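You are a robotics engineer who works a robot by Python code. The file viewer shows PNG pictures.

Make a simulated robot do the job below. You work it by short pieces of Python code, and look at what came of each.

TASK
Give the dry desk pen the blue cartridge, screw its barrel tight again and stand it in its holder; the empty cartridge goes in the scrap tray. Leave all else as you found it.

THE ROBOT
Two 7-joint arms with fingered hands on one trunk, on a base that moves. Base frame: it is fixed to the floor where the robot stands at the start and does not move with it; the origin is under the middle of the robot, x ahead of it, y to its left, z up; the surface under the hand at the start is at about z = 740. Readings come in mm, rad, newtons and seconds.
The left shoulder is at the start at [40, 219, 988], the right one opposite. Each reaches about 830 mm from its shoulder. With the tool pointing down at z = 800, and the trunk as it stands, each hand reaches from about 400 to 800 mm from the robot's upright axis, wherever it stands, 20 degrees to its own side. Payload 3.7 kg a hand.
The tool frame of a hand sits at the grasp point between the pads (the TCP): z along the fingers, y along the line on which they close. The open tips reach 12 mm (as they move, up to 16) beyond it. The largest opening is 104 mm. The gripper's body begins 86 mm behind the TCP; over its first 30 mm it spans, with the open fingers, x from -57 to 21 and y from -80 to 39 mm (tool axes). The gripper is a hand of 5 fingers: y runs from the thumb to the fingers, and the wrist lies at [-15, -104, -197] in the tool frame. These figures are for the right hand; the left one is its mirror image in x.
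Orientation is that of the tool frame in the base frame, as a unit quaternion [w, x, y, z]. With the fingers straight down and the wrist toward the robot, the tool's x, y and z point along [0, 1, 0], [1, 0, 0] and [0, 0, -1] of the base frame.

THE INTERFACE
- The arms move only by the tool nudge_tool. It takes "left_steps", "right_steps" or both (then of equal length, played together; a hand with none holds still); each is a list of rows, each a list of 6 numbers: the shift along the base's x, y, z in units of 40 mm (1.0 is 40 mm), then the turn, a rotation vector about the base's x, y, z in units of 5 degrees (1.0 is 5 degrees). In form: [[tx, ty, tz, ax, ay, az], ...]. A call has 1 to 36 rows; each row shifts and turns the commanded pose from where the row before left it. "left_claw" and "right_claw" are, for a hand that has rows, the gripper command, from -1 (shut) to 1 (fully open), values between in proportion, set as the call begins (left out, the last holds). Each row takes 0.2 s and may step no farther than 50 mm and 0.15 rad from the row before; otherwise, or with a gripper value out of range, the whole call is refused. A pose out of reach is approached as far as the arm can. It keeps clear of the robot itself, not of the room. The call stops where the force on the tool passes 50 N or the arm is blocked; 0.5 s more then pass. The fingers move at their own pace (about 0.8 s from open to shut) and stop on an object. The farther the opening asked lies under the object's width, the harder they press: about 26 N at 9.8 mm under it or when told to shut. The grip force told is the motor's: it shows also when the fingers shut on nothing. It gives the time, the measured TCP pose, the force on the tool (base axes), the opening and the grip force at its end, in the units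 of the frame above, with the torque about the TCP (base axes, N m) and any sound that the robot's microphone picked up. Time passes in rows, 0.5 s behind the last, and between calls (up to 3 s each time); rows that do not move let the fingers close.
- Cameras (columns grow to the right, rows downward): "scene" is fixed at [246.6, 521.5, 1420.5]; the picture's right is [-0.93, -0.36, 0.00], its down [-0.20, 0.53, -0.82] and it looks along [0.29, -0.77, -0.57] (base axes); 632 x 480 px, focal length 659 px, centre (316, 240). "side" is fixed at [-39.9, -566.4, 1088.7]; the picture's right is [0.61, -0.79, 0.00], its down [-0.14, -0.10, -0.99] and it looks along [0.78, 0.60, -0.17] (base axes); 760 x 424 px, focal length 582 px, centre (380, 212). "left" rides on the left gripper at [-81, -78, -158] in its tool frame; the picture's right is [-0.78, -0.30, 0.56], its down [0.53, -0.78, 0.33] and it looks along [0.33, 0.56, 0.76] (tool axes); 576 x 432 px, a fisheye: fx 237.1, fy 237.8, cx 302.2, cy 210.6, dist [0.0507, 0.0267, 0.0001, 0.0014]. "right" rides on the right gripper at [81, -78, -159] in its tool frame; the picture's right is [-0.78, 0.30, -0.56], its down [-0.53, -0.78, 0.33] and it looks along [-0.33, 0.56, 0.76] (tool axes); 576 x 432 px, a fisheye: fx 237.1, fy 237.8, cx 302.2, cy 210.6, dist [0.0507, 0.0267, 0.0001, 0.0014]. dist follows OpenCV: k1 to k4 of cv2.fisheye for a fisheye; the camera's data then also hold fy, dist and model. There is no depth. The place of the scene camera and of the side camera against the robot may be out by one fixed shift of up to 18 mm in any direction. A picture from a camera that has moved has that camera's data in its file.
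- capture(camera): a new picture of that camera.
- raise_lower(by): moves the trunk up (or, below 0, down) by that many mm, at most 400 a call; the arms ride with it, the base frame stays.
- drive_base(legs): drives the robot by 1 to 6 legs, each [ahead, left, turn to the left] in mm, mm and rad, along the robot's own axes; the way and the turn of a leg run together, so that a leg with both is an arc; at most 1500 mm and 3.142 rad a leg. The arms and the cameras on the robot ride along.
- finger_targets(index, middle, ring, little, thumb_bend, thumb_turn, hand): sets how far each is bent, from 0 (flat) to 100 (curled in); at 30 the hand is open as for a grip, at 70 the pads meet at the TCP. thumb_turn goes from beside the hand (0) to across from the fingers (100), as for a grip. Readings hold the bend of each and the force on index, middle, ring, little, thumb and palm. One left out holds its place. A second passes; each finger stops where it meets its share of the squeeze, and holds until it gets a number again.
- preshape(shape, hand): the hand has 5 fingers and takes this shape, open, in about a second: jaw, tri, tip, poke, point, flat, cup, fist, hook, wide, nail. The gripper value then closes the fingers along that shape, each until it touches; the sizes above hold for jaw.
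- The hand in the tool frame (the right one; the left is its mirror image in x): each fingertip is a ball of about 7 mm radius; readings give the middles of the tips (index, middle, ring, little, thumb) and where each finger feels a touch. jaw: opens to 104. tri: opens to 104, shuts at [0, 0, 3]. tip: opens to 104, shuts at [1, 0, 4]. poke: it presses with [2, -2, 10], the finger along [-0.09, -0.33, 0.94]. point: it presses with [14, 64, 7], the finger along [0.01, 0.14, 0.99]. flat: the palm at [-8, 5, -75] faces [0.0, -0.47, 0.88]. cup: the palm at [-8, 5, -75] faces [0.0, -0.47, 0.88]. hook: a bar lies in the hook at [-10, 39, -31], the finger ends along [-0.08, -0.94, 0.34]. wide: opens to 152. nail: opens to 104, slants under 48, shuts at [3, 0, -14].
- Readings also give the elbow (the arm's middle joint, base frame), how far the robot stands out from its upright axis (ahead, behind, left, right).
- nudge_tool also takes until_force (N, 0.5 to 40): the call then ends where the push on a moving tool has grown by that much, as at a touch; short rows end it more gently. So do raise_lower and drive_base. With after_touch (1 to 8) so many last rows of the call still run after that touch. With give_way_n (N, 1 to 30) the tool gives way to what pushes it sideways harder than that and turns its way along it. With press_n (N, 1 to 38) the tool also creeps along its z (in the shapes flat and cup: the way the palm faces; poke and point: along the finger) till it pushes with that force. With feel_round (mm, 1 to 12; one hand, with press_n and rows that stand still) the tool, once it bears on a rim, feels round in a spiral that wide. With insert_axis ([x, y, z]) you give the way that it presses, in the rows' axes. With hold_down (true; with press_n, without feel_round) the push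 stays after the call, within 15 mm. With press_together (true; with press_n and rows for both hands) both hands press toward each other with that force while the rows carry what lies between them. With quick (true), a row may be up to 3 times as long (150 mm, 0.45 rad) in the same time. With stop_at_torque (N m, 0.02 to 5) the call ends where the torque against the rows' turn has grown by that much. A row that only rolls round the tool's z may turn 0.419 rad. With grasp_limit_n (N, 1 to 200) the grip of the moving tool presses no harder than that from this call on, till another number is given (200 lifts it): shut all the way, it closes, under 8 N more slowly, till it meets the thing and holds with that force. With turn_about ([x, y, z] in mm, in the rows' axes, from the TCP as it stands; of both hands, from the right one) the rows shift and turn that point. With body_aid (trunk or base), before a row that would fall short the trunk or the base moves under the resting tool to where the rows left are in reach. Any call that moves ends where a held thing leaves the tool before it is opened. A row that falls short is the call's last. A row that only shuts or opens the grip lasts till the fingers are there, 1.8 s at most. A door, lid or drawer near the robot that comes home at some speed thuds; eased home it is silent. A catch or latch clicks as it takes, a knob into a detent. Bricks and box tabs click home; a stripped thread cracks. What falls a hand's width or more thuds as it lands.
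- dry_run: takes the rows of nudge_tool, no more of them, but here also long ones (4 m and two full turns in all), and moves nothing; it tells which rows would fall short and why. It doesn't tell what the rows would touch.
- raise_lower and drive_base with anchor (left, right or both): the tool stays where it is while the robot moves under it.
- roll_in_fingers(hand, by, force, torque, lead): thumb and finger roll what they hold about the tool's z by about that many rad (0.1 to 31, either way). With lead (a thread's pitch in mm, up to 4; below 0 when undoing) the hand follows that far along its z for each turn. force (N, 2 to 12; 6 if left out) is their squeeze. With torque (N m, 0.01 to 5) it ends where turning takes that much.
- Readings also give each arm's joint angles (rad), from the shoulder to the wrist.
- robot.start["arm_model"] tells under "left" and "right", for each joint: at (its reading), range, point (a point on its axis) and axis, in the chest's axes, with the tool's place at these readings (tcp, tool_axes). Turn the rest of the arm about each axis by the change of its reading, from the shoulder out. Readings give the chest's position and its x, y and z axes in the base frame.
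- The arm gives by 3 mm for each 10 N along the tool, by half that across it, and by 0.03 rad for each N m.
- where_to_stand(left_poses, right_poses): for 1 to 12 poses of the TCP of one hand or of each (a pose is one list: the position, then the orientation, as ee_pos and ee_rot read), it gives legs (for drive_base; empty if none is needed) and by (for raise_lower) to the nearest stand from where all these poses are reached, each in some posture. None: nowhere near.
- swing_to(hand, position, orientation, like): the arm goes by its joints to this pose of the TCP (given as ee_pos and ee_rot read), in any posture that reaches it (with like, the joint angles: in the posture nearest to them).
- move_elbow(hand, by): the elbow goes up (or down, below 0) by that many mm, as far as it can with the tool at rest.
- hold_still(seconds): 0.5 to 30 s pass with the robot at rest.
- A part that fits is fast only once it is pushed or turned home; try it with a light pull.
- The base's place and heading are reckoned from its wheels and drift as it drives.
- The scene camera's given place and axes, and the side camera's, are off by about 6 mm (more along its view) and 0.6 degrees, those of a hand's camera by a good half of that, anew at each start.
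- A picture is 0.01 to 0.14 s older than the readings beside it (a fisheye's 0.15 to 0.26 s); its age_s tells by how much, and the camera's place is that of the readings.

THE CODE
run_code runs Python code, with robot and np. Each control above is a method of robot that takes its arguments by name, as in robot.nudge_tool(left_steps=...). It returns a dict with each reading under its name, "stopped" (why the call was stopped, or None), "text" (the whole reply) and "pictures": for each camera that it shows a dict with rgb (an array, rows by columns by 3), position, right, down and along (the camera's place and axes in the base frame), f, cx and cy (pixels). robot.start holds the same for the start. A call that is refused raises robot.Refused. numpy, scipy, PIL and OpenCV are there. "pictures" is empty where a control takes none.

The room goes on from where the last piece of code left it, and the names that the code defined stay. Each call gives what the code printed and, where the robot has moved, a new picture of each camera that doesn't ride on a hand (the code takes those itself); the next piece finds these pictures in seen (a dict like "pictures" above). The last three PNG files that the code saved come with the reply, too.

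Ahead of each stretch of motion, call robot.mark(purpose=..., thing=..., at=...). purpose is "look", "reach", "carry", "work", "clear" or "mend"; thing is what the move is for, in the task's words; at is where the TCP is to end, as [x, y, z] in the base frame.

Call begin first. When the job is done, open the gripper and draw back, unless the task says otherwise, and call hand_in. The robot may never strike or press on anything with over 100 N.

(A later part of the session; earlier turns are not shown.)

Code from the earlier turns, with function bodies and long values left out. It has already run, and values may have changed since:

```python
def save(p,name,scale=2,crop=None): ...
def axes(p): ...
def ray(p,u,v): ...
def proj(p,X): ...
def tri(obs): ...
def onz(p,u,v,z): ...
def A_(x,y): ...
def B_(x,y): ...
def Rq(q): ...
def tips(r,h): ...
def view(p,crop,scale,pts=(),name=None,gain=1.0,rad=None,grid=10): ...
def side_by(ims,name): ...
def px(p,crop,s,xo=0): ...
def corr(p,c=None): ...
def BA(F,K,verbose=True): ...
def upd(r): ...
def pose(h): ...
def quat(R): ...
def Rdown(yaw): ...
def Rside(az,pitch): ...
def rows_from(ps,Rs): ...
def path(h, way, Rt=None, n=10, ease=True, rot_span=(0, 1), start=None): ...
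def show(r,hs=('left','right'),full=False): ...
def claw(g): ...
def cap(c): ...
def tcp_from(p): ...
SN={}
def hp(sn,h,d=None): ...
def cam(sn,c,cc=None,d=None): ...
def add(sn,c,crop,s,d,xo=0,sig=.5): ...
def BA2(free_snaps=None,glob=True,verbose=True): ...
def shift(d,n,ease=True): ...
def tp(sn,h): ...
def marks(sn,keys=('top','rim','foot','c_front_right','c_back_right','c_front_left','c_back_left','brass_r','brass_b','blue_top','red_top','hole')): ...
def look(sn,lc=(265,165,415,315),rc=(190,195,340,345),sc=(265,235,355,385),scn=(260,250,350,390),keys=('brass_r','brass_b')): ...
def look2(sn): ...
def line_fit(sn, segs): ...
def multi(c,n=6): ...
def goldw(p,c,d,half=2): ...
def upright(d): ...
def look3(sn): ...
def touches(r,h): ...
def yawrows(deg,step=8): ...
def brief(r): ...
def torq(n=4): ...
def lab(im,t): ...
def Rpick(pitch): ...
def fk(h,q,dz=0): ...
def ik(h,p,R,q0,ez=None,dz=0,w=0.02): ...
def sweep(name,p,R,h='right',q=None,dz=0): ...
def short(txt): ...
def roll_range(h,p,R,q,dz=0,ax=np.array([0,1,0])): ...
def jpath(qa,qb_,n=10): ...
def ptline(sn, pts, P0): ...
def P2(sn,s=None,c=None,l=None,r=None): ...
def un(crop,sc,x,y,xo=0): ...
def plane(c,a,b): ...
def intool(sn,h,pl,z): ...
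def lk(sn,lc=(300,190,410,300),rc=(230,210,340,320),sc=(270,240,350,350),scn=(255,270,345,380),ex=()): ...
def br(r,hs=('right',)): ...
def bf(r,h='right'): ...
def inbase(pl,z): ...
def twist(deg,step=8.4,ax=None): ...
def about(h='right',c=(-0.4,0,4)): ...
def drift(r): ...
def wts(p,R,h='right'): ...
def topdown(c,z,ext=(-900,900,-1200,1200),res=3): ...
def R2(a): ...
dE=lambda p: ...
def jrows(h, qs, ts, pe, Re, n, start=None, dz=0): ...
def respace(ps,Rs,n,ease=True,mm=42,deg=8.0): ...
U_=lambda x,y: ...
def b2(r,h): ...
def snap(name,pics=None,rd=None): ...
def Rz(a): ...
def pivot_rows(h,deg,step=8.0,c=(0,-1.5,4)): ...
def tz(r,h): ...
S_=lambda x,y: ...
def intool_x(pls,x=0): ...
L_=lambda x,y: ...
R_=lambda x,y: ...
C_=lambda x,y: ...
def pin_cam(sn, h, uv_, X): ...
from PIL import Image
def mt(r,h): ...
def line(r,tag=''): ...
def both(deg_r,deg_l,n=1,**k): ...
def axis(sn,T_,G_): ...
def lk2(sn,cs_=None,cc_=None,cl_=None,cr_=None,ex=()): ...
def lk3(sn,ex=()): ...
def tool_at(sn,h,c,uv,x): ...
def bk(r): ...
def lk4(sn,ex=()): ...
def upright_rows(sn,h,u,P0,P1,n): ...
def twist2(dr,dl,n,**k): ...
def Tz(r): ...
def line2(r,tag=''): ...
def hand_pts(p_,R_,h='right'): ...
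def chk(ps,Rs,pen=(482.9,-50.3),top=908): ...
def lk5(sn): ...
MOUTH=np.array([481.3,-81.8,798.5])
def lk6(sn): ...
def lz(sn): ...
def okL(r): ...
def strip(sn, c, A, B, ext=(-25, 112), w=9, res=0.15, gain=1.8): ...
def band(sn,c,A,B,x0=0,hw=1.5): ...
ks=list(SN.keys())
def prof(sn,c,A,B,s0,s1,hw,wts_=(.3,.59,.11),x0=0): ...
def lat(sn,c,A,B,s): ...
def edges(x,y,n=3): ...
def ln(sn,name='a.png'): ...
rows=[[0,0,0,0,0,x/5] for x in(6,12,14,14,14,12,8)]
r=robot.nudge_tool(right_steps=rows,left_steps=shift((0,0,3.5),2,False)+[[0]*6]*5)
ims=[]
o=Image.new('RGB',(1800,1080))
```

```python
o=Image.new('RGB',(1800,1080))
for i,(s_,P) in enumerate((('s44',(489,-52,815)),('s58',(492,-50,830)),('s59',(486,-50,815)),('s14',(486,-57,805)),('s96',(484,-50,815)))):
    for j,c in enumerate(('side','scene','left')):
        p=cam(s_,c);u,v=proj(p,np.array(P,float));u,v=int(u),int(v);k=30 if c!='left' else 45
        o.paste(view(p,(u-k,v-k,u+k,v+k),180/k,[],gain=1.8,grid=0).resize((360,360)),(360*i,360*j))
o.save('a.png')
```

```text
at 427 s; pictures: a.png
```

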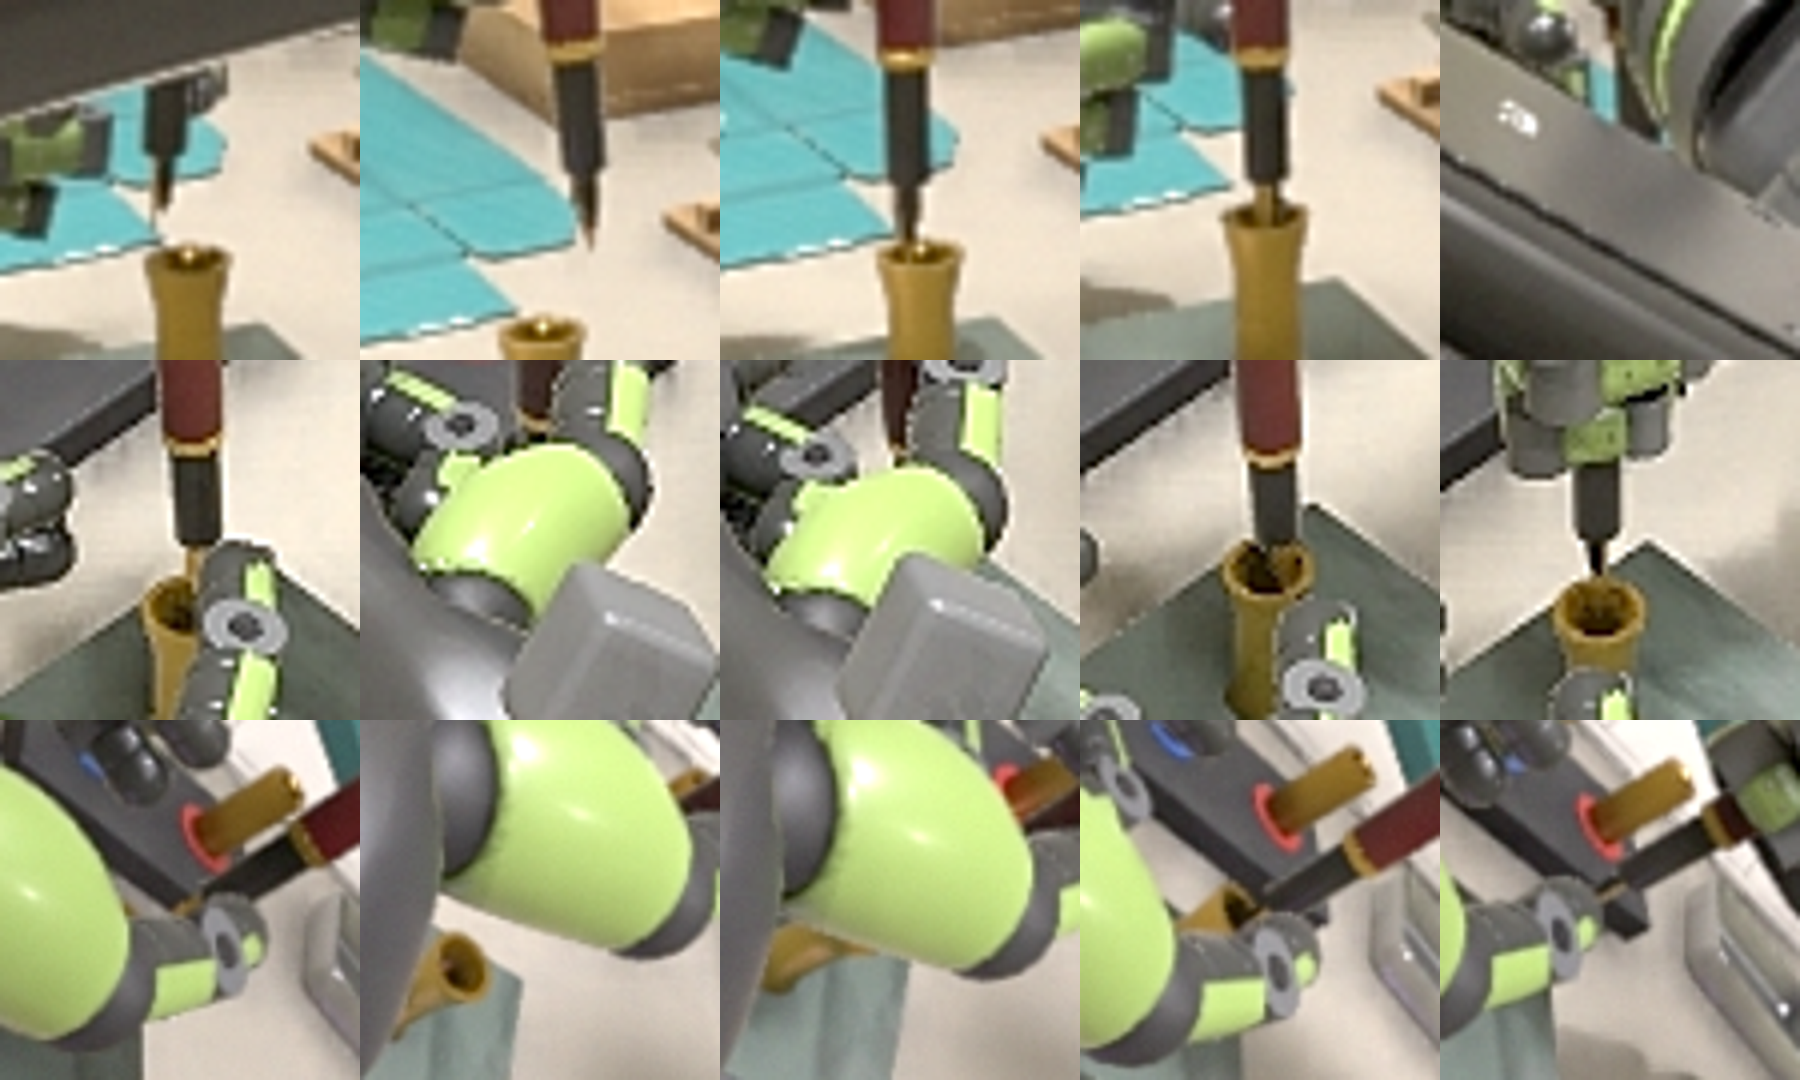

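```python
ims=[]
for s_,A in(('s14',(486.3,-58.5,829)),('s59',(486,-47,852)),('s111',(483.5,-51,833)),('s127',(480.5,-81.5,836)),('s128',(480,-81.5,836))):
    A=np.array(A,float);B=A+[0,0,100]
    for c in('side','scene','left'):
        if s_=='s111' and c=='side' or s_=='s59' and c!='side': continue
        ims.append(strip(s_,c,A,B,ext=(-48,12),w=9.5,res=0.0625*1.9,gain=2.0))
side_by(ims,'a.png');im=Image.open('a.png');im.resize((im.width,int(im.height*1.8))).save('a.png')
```

```text
at 427 s; pictures: a.png
```

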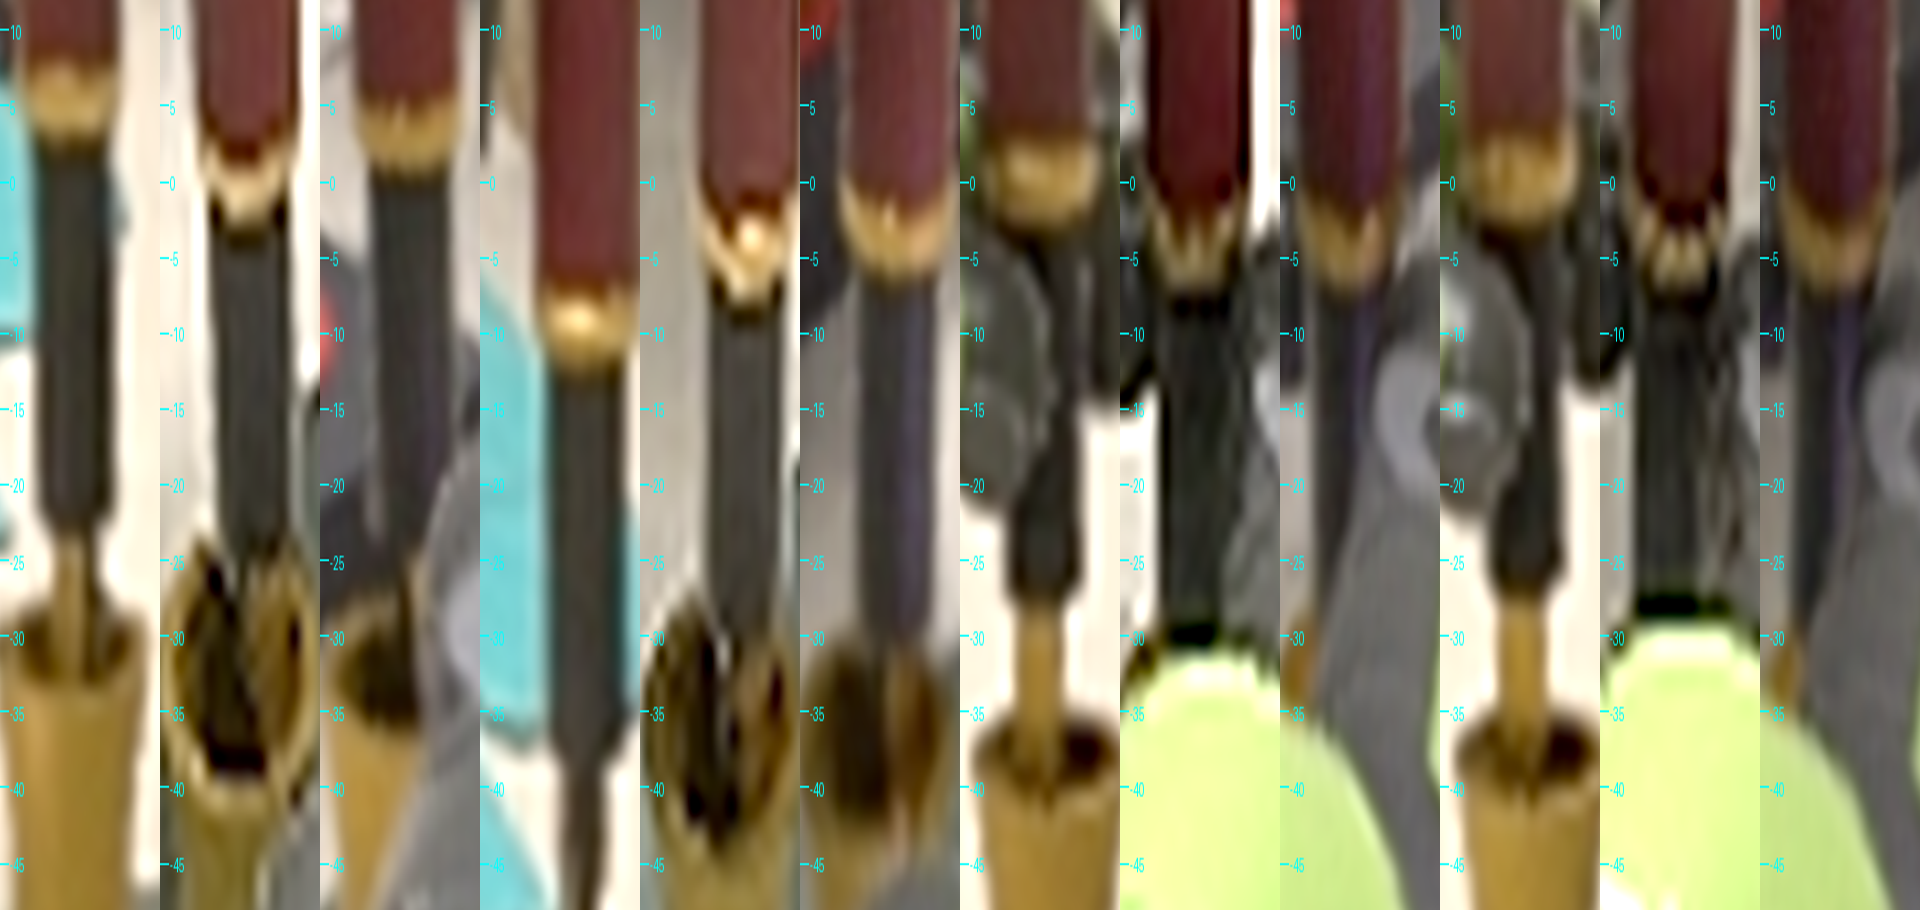

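```python
dl=np.array(shift((1.2,-0.3,-20),6))
Rr=[list(x[:3])+[0,0,a/5] for x,a in zip(dl,(6,8.3,8.3,8.3,8.3,8.3))]+[[0,0,0.3/40,0,0,0][:2]+[0,0,0,a/5] for a in(12,11,6)]
L=[list(x) for x in dl]+[[0]*6]*3
Rr=[list(map(float,x)) for x in Rr];L=[list(map(float,x)) for x in L]
print(robot.dry_run(right_steps=Rr)['text'][:200])
robot.mark(purpose='work',thing='pen barrel',at=[478,-80.7,883])
r=robot.nudge_tool(right_steps=Rr,left_steps=L);upd(r);br(r,('left','right'));print(r['left_finger_force'],r['right_joint angles'])
lk6('s129')
```

```text
every row is in reach
right fingertips at the last pose, as now bent (base frame): [[469.0, -88.0, 878.0], [474.0, -70.0, 878.0], [486.0, -55.0, 947.0], [486.0, -43.0, 953.0], [490.0, -80.0, 879.0]]
t 429.8 
   l [481.1, -80.3, 805.7] F [-0.1, -2.2, 0.6] T [-0.01, -0.05, 0.04] ff [3.3, 0.1, 3.8] tips [[-0.6, 9.6, 4.2], [9.3, -3.3, -56.0], [-0.9, -12.1, 3.3]] tch [[-1.4, 4.0, 2.5], [-1.1, -7.5, 0.7]]
   r [478.5, -80.5, 884.5] F [-0.3, 0.4, -1.3] T [-0.04, 0.03, 0.0] ff [5.7, 3.8, 7.6] tips [[9.0, 10.4, 3.9], [-8.9, 5.9, 4.2], [0.5, -11.6, 3.0]] tch [[5.7, 6.3, 4.3], [-5.3, 2.2, 3.9], [1.2, -5.4, 3.5]]
5.1 [1.644, 0.173, -1.672, 0.916, 2.171, -1.981, -2.253]
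at 430 s; pictures: scene, side, b.png, c.png
```

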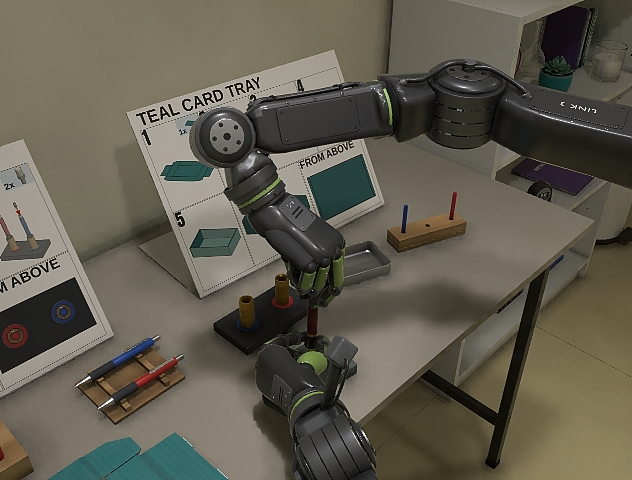

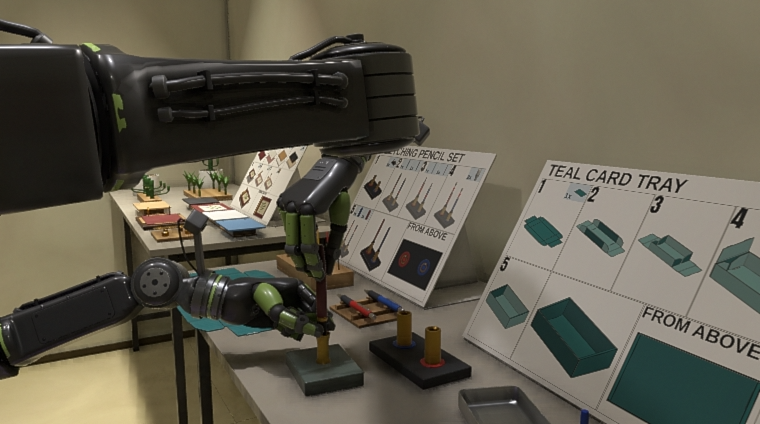

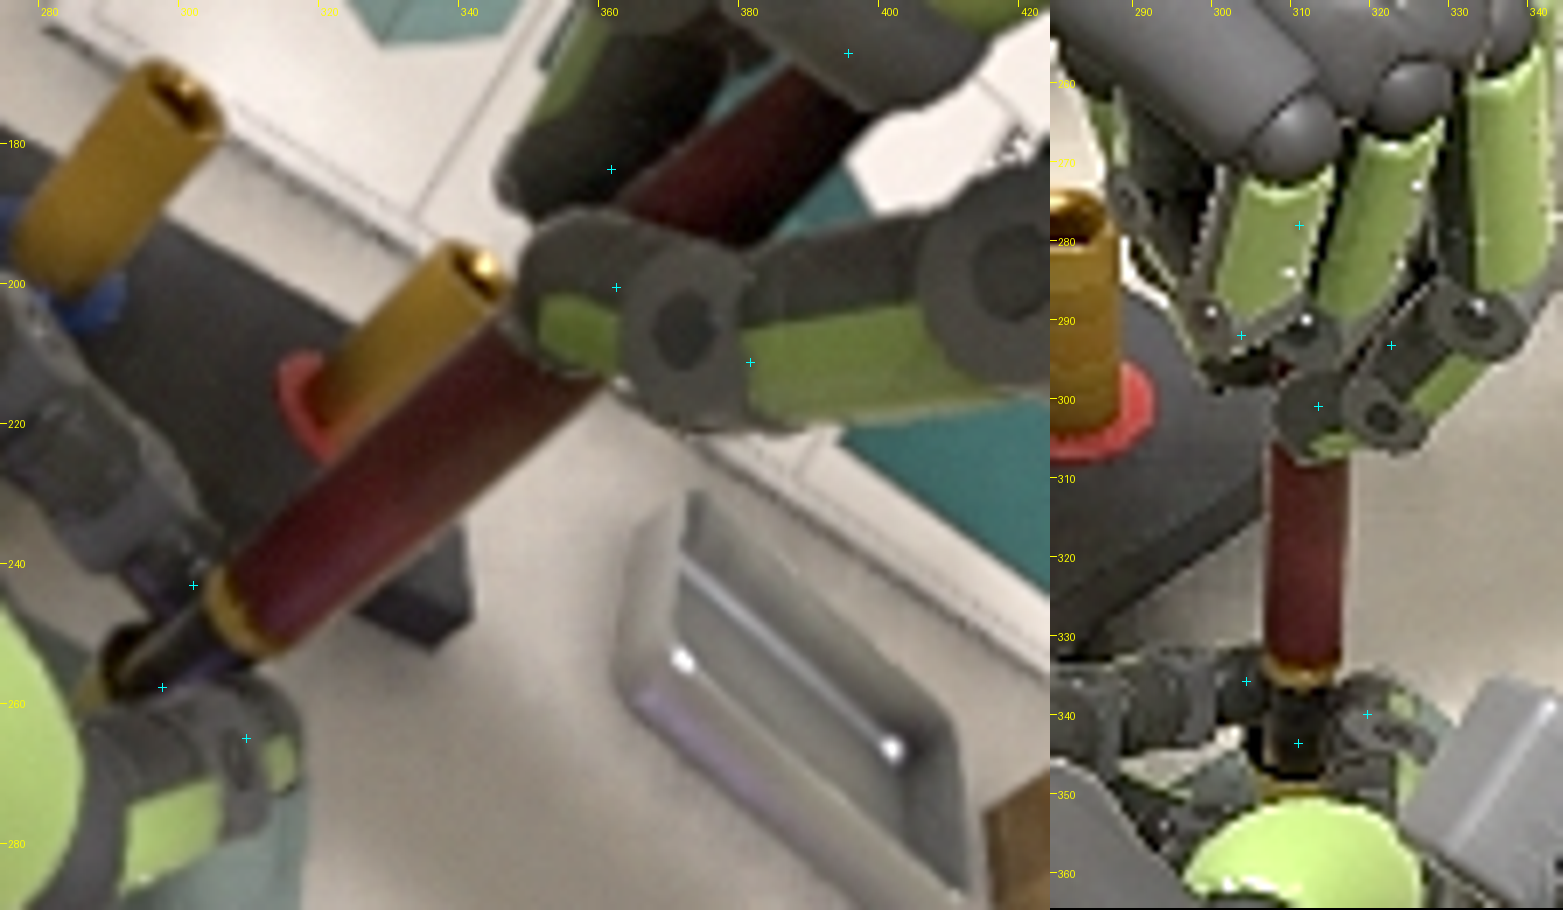

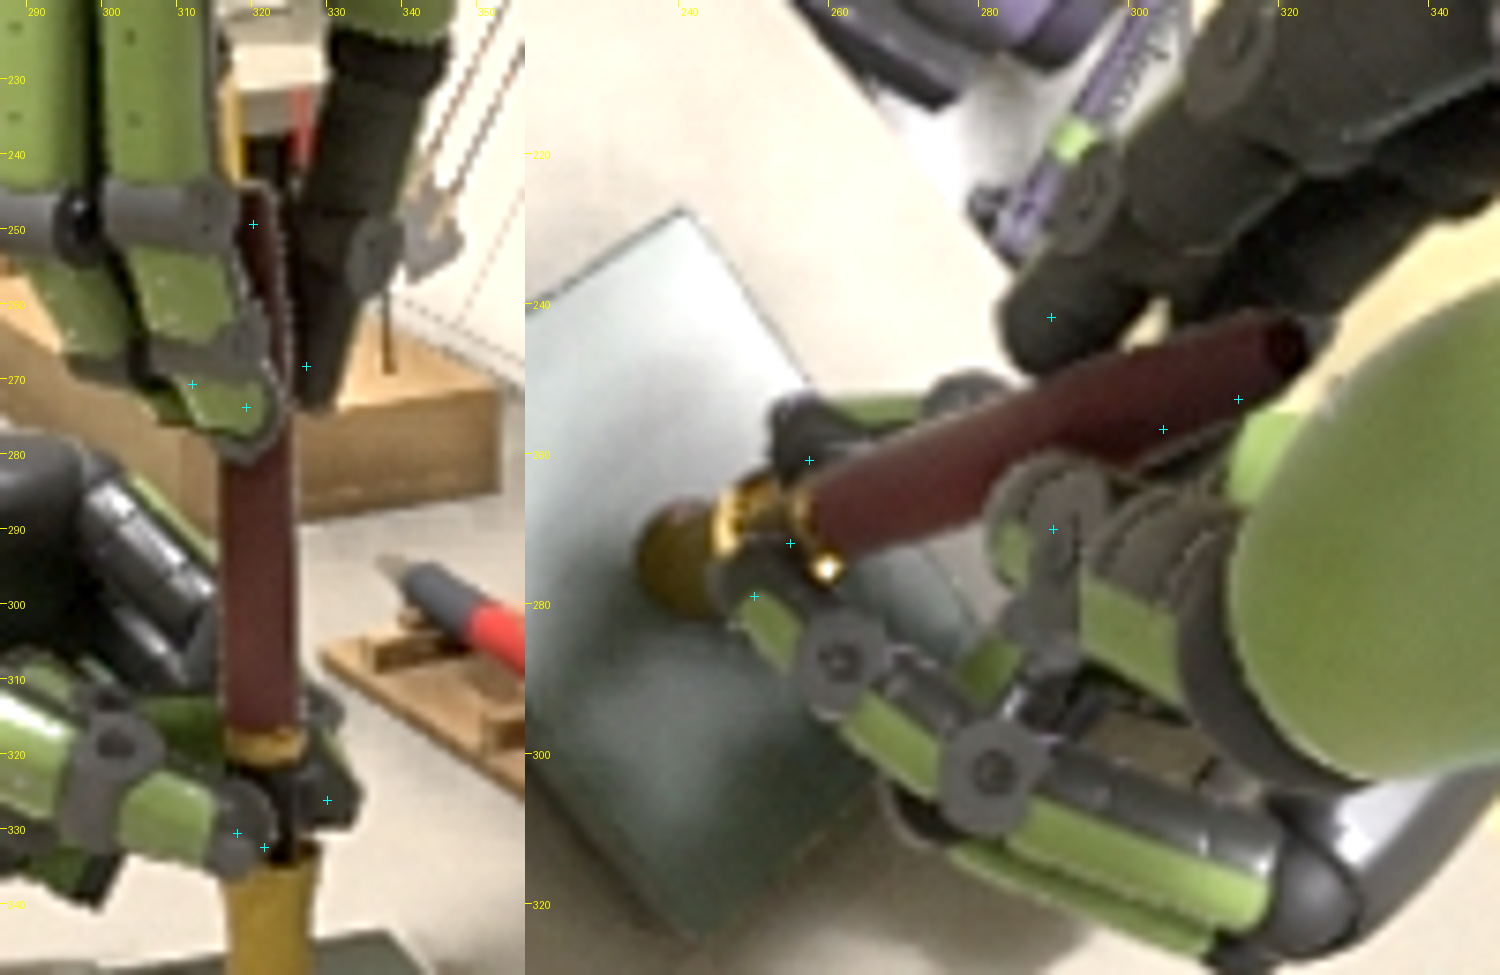

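```python
def yawR():
    p,R=pose('right');y=R.apply([0,1,0]);return np.degrees(np.arctan2(y[1],y[0]))
def rollrows(deg,step,dz=0,ramp=2):
    n=int(np.ceil(abs(deg)/step))+ramp-1;w=np.minimum(1,np.minimum(np.arange(n)+1,n-np.arange(n))/ramp);w=w/w.sum()
    return [[0,0,float(dz*x/40),0,0,float(deg*x/5)] for x in w]
robot.mark(purpose='work',thing='pen barrel',at=[478.5,-80.5,878])
r=robot.nudge_tool(left_steps=[[0]*6]+shift((-0.8,1.3,0.3),1),right_steps=[[0]*6]+shift((0,0,-5),1),left_claw=claw(16));upd(r);br(r,('left','right'))
print(yawR())
r=robot.nudge_tool(right_steps=[[0]*6]+rollrows(-271,19),right_claw=claw(28));upd(r);br(r,('right',));print(yawR(),r['right_joint angles'],r['right_elbow'])
lk6('s130')
```

```text
t 431.3 
   l [479.9, -76.6, 806.9] F [0.0, 0.3, 0.8] T [0.02, 0.03, 0.01] ff [0.0, 0.1, 0.0] tips [[-2.2, 15.1, 4.7], [7.4, -3.0, -49.4], [0.8, -15.6, 2.7]] tch []
   r [477.6, -79.1, 876.7] F [-0.2, -0.8, -0.3] T [0.01, -0.02, -0.03] ff [6.5, 4.5, 8.1] tips [[9.3, 9.0, 3.5], [-8.9, 5.9, 4.2], [-0.9, -11.1, 3.1]] tch [[5.8, 5.9, 2.6], [-5.2, 4.2, 4.3], [1.1, -5.7, 3.0]]
176.51408824555045
t 436.1 
   r [479.2, -78.2, 877.8] F [-0.1, 0.1, -0.5] T [0.0, -0.01, -0.02] ff [0.0, 0.0, 0.0] tips [[9.7, 20.8, 3.7], [-8.8, 21.4, 4.0], [-0.6, -22.1, 2.5]] tch []
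-94.70032373696819 [1.916, 0.065, -2.044, 1.374, 1.808, -1.84, 2.803] [336.7, -221.1, 1166.9]
at 436 s; pictures: scene, side, b.png, c.png
```

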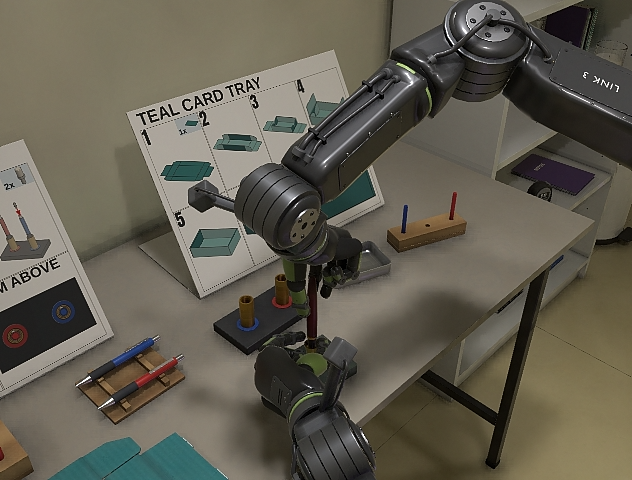

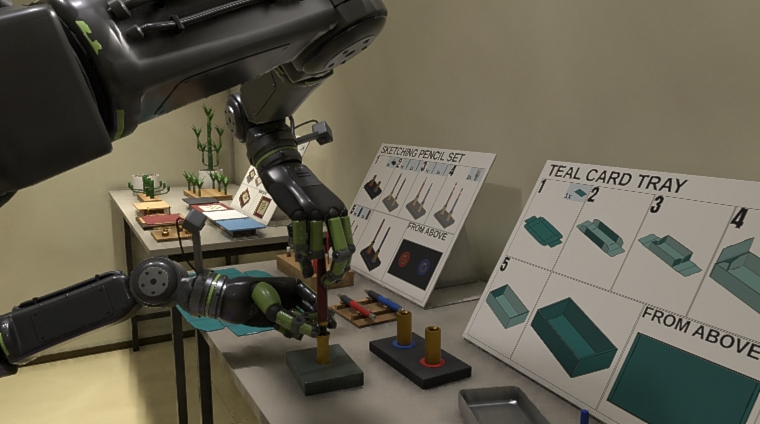

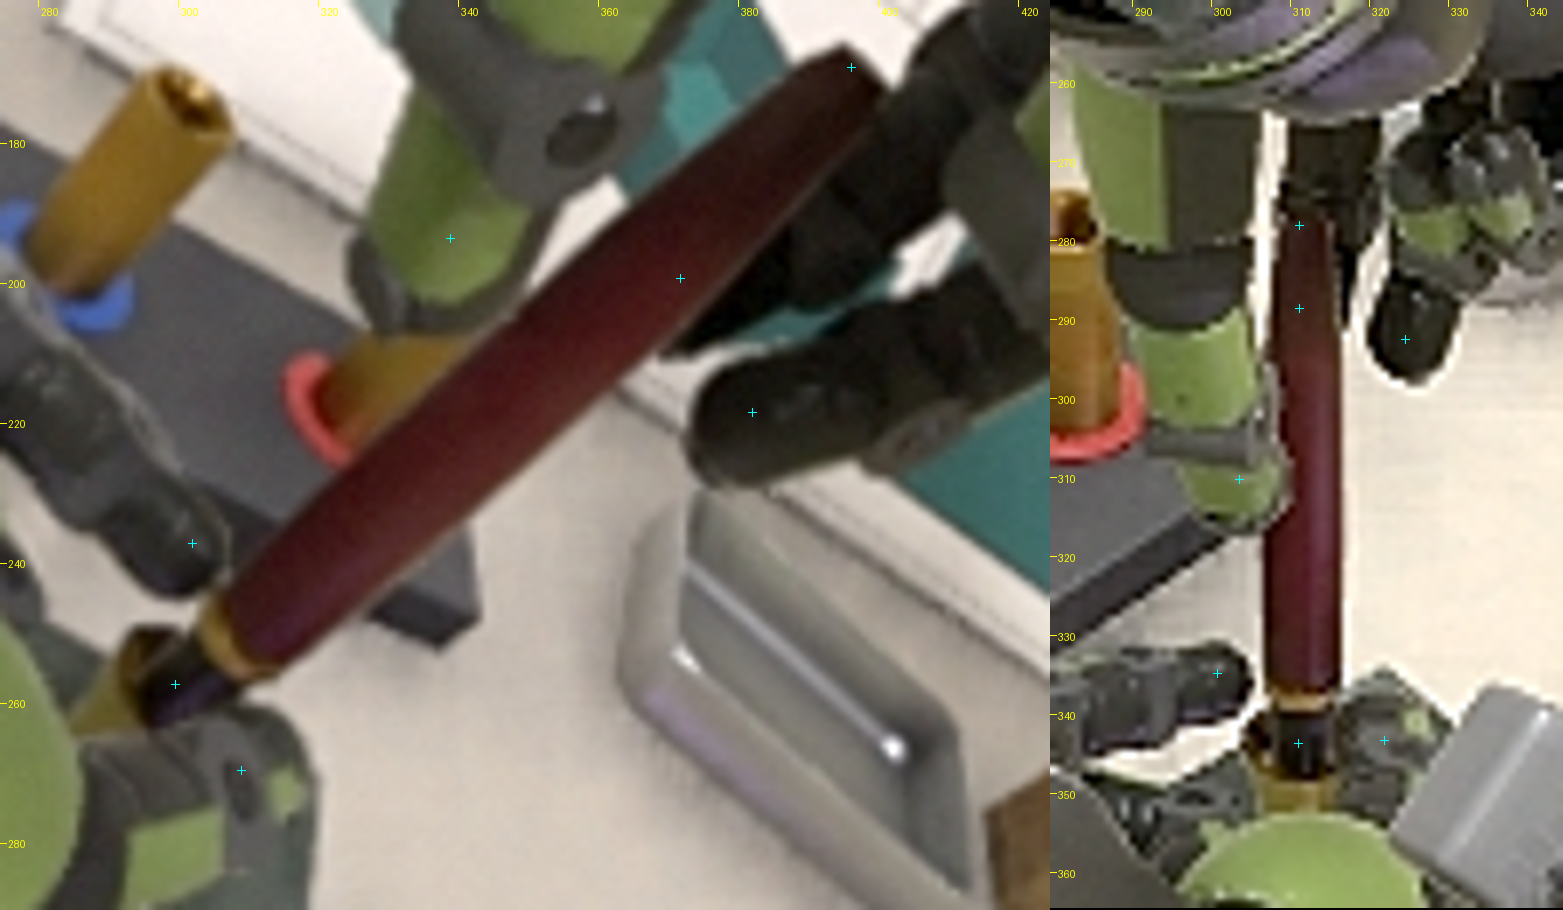

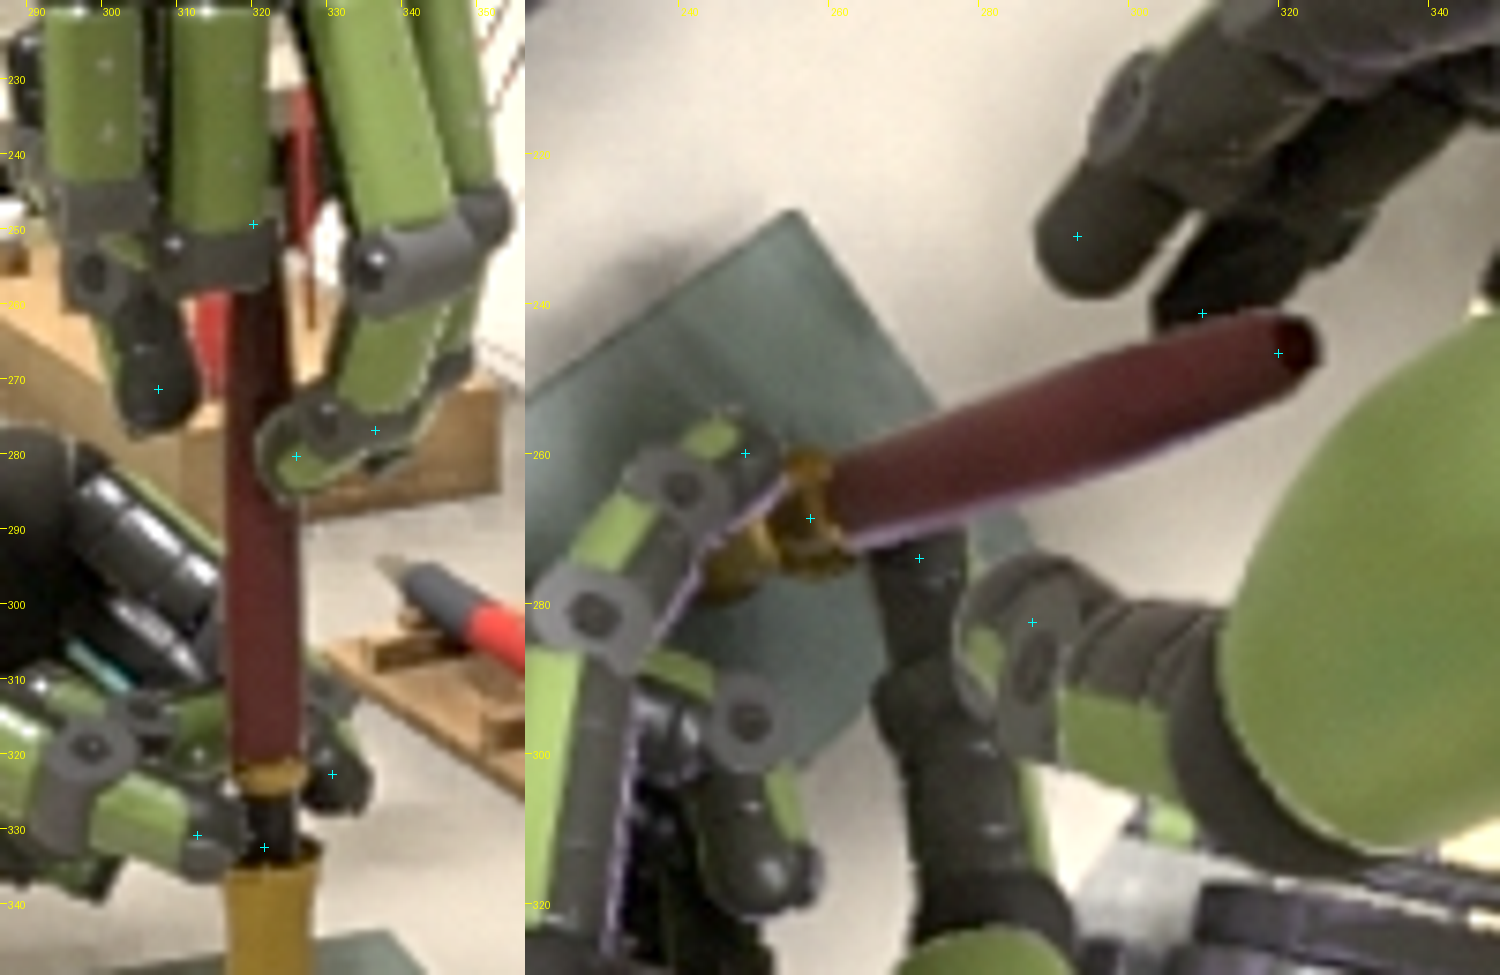

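```python
ims=[]
for s_,z in(('s0',0),('s120',0),('s121',0),('s129',5),('s130',0)):
    A=np.array([481.3,-81.8,810.5+z]) if s_!='s0' else np.array([484,-80,810.5]);B=A+[0,0,100]
    for c in('side','scene','left'):
        if s_=='s0' and c=='left': continue
        ims.append(strip(s_,c,A,B,ext=(-18,106),w=8.5,res=0.125,gain=2.0))
side_by(ims,'a.png')
sn='s130';m=list(tp(sn,'left')[[0,4]])+[MOUTH]
side_by([view(cam(sn,'side'),(305,315,340,345),26,m,gain=2.0,grid=5),view(cam(sn,'scene'),(290,322,335,357),22,m,gain=2.0,grid=5)],'c.png')
```

```text
at 436 s; pictures: a.png, c.png
```

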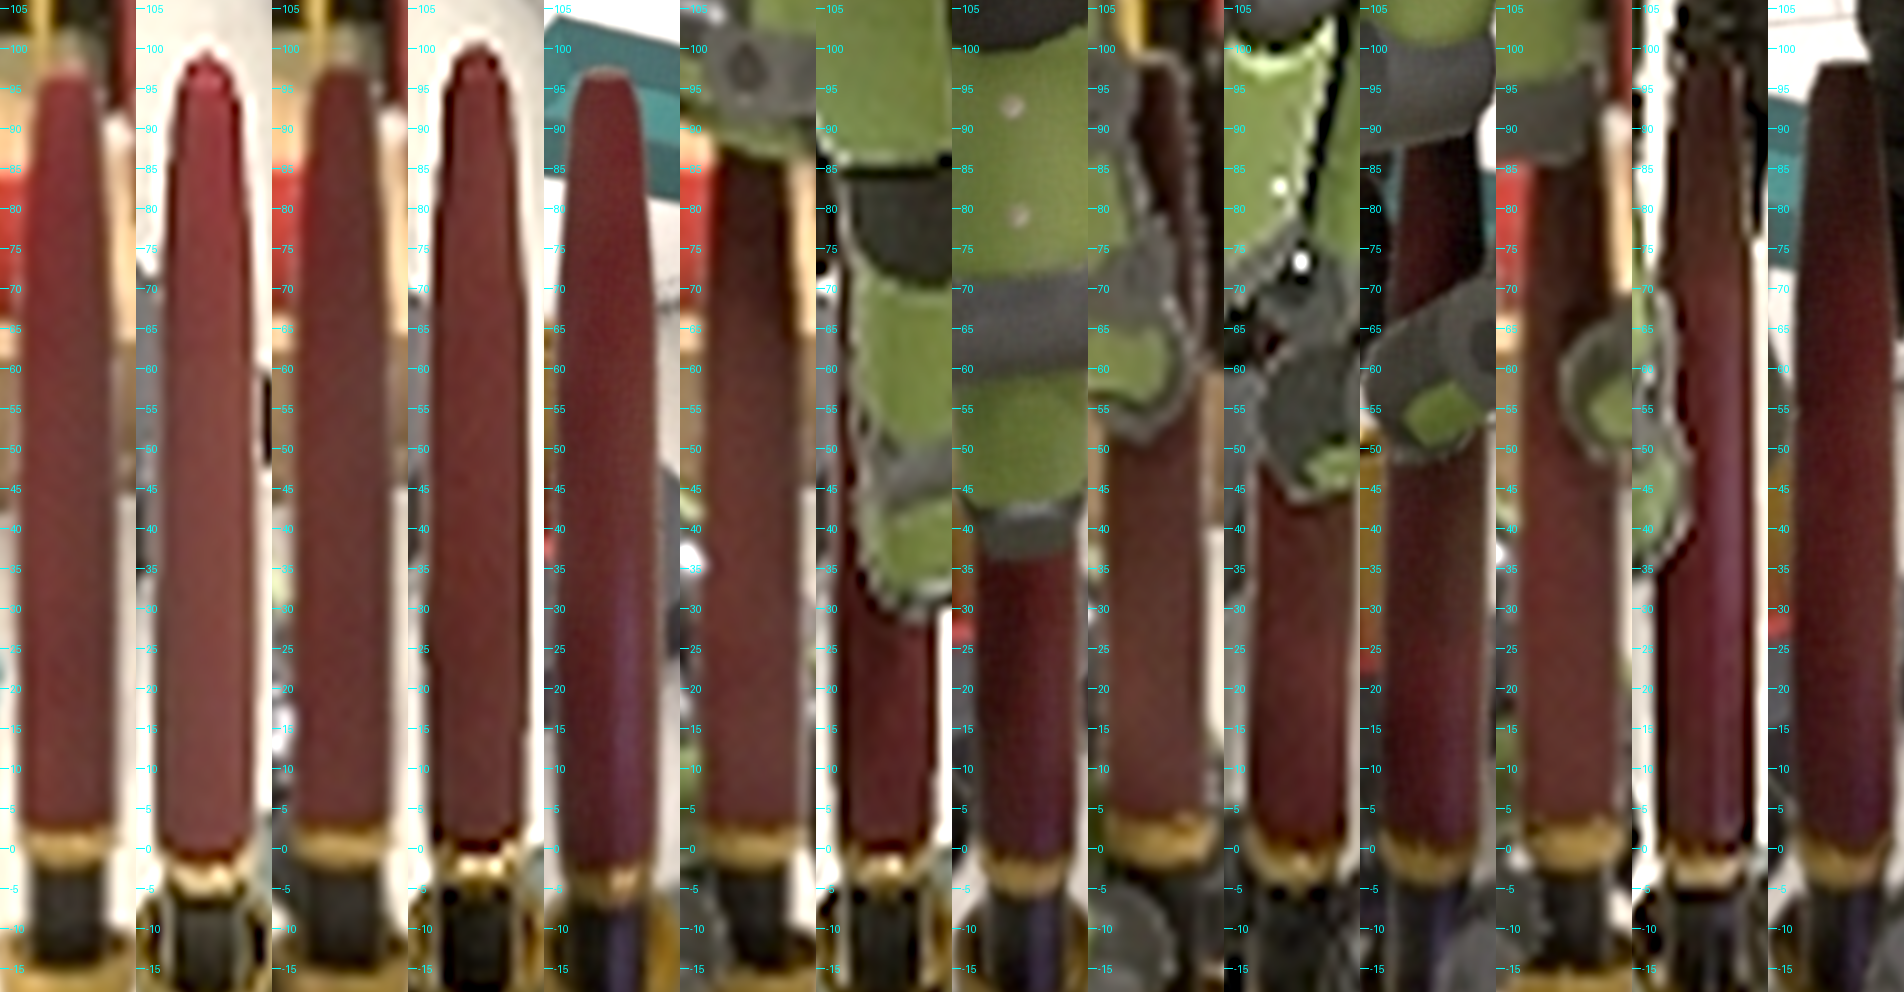

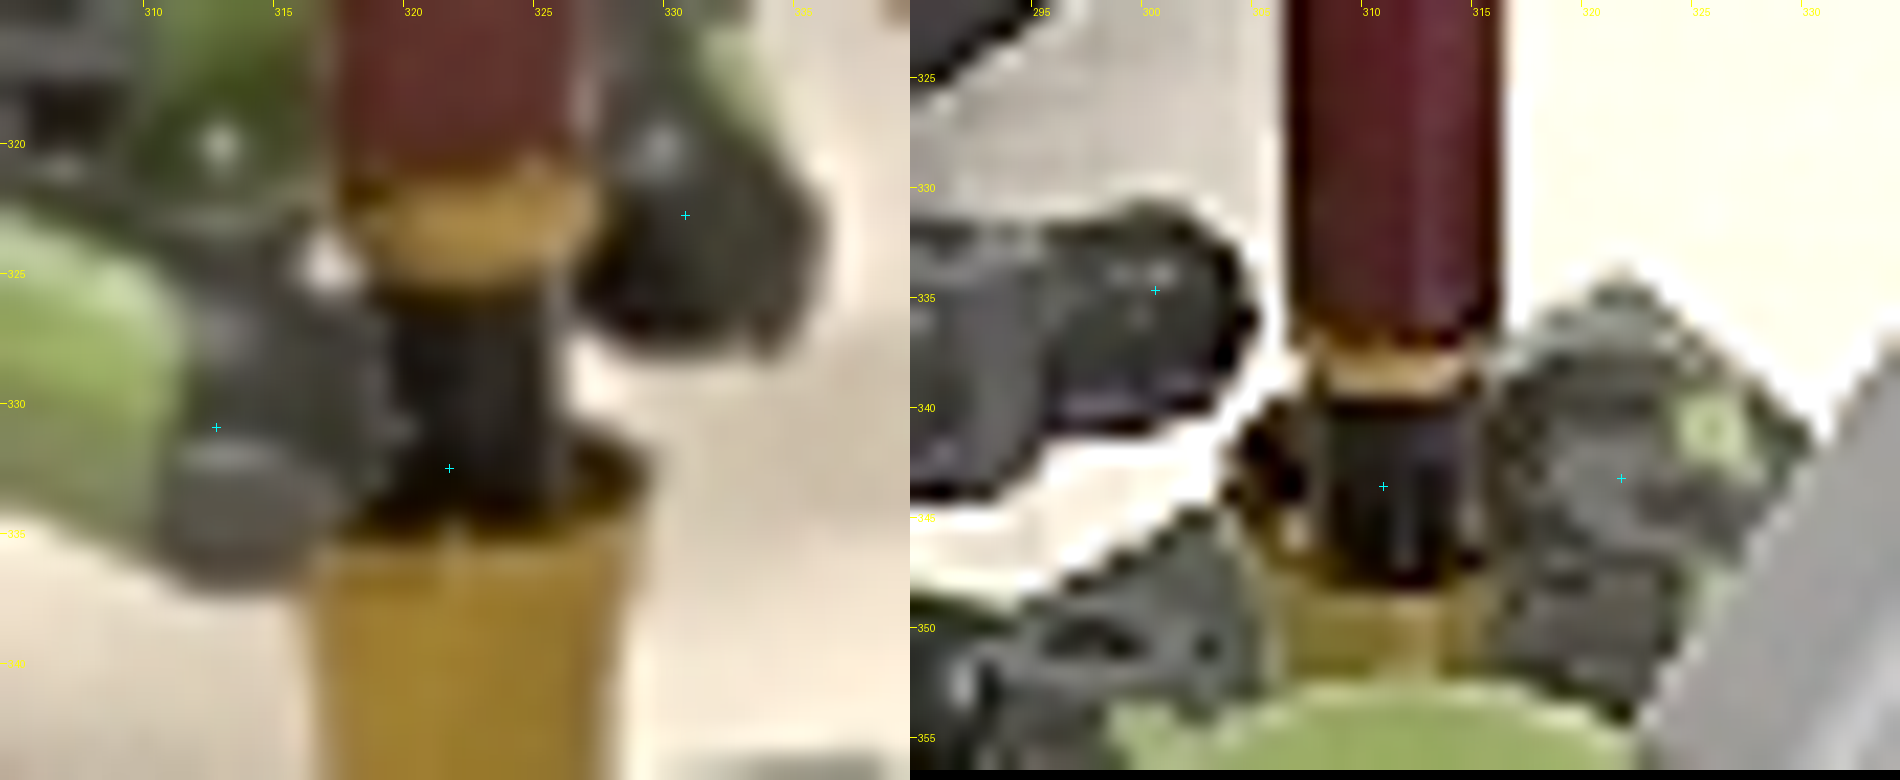

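```python
def closeboth(lim=8.5):
    r=robot.nudge_tool(left_steps=[[0]*6]*3,right_steps=[[0]*6]*3,left_claw=-1,right_claw=-1,grasp_limit_n=lim);upd(r)
    for _ in range(2):
        f=r['right_finger forces'];g=r['left_finger forces']
        if min(f[0],f[1],f[4])>1.5 and min(g[0],g[4])>3: break
        r=robot.nudge_tool(left_steps=[[0]*6],right_steps=[[0]*6]);upd(r)
    br(r,('left','right'));return r
robot.mark(purpose='work',thing='pen barrel',at=[479,-79,880])
r=closeboth()
f=r['right_finger forces']
if okL(r) and min(f[0],f[1],f[4])>1.5:
    r=robot.nudge_tool(right_steps=rollrows(271,14,dz=2.0));upd(r);br(r,('left','right'));print(yawR())
lk6('s131')
```

```text
t 438.6 
   l [479.7, -76.4, 806.8] F [-0.74, 0.38, 0.15] T [-0.02, 0.01, 0.05] ff [7.2, 0.1, 8.1] tips [[-0.9, 9.7, 3.8], [8.7, -2.0, -57.6], [0.1, -11.1, 2.8]] tch [[-0.8, 5.0, 4.0], [-0.3, -5.1, 4.0]]
   r [478.9, -78.9, 877.6] F [0.08, -0.15, 0.01] T [0.02, -0.03, -0.02] ff [3.9, 2.2, 5.0] tips [[8.3, 11.1, 4.0], [-8.5, 7.0, 3.3], [0.3, -11.0, 3.4]] tch [[5.6, 7.2, 3.7], [-3.4, 3.9, 3.2], [0.7, -4.7, 3.2]]
t 443.3 
   l [479.5, -76.8, 806.9] F [-3.1, 0.9, -0.6] T [0.01, 0.02, -0.03] ff [6.2, 0.0, 8.9] tips [[-1.5, 9.1, 4.1], [8.7, -2.0, -57.6], [-0.8, -11.2, 3.1]] tch [[-0.9, 4.9, 4.3], [-1.2, -6.2, 3.3]]
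   r [479.4, -80.2, 879.5] F [0.7, -0.2, 0.0] T [-0.01, 0.03, -0.03] ff [7.6, 2.3, 8.0] tips [[9.3, 10.5, 4.7], [-9.2, 4.8, 4.2], [-0.8, -10.1, 3.3]] tch [[6.2, 6.2, 4.0], [-4.1, 3.5, 3.9], [1.0, -5.3, 2.8]]
176.4351734730206
at 443 s; pictures: scene, side, b.png, c.png
```

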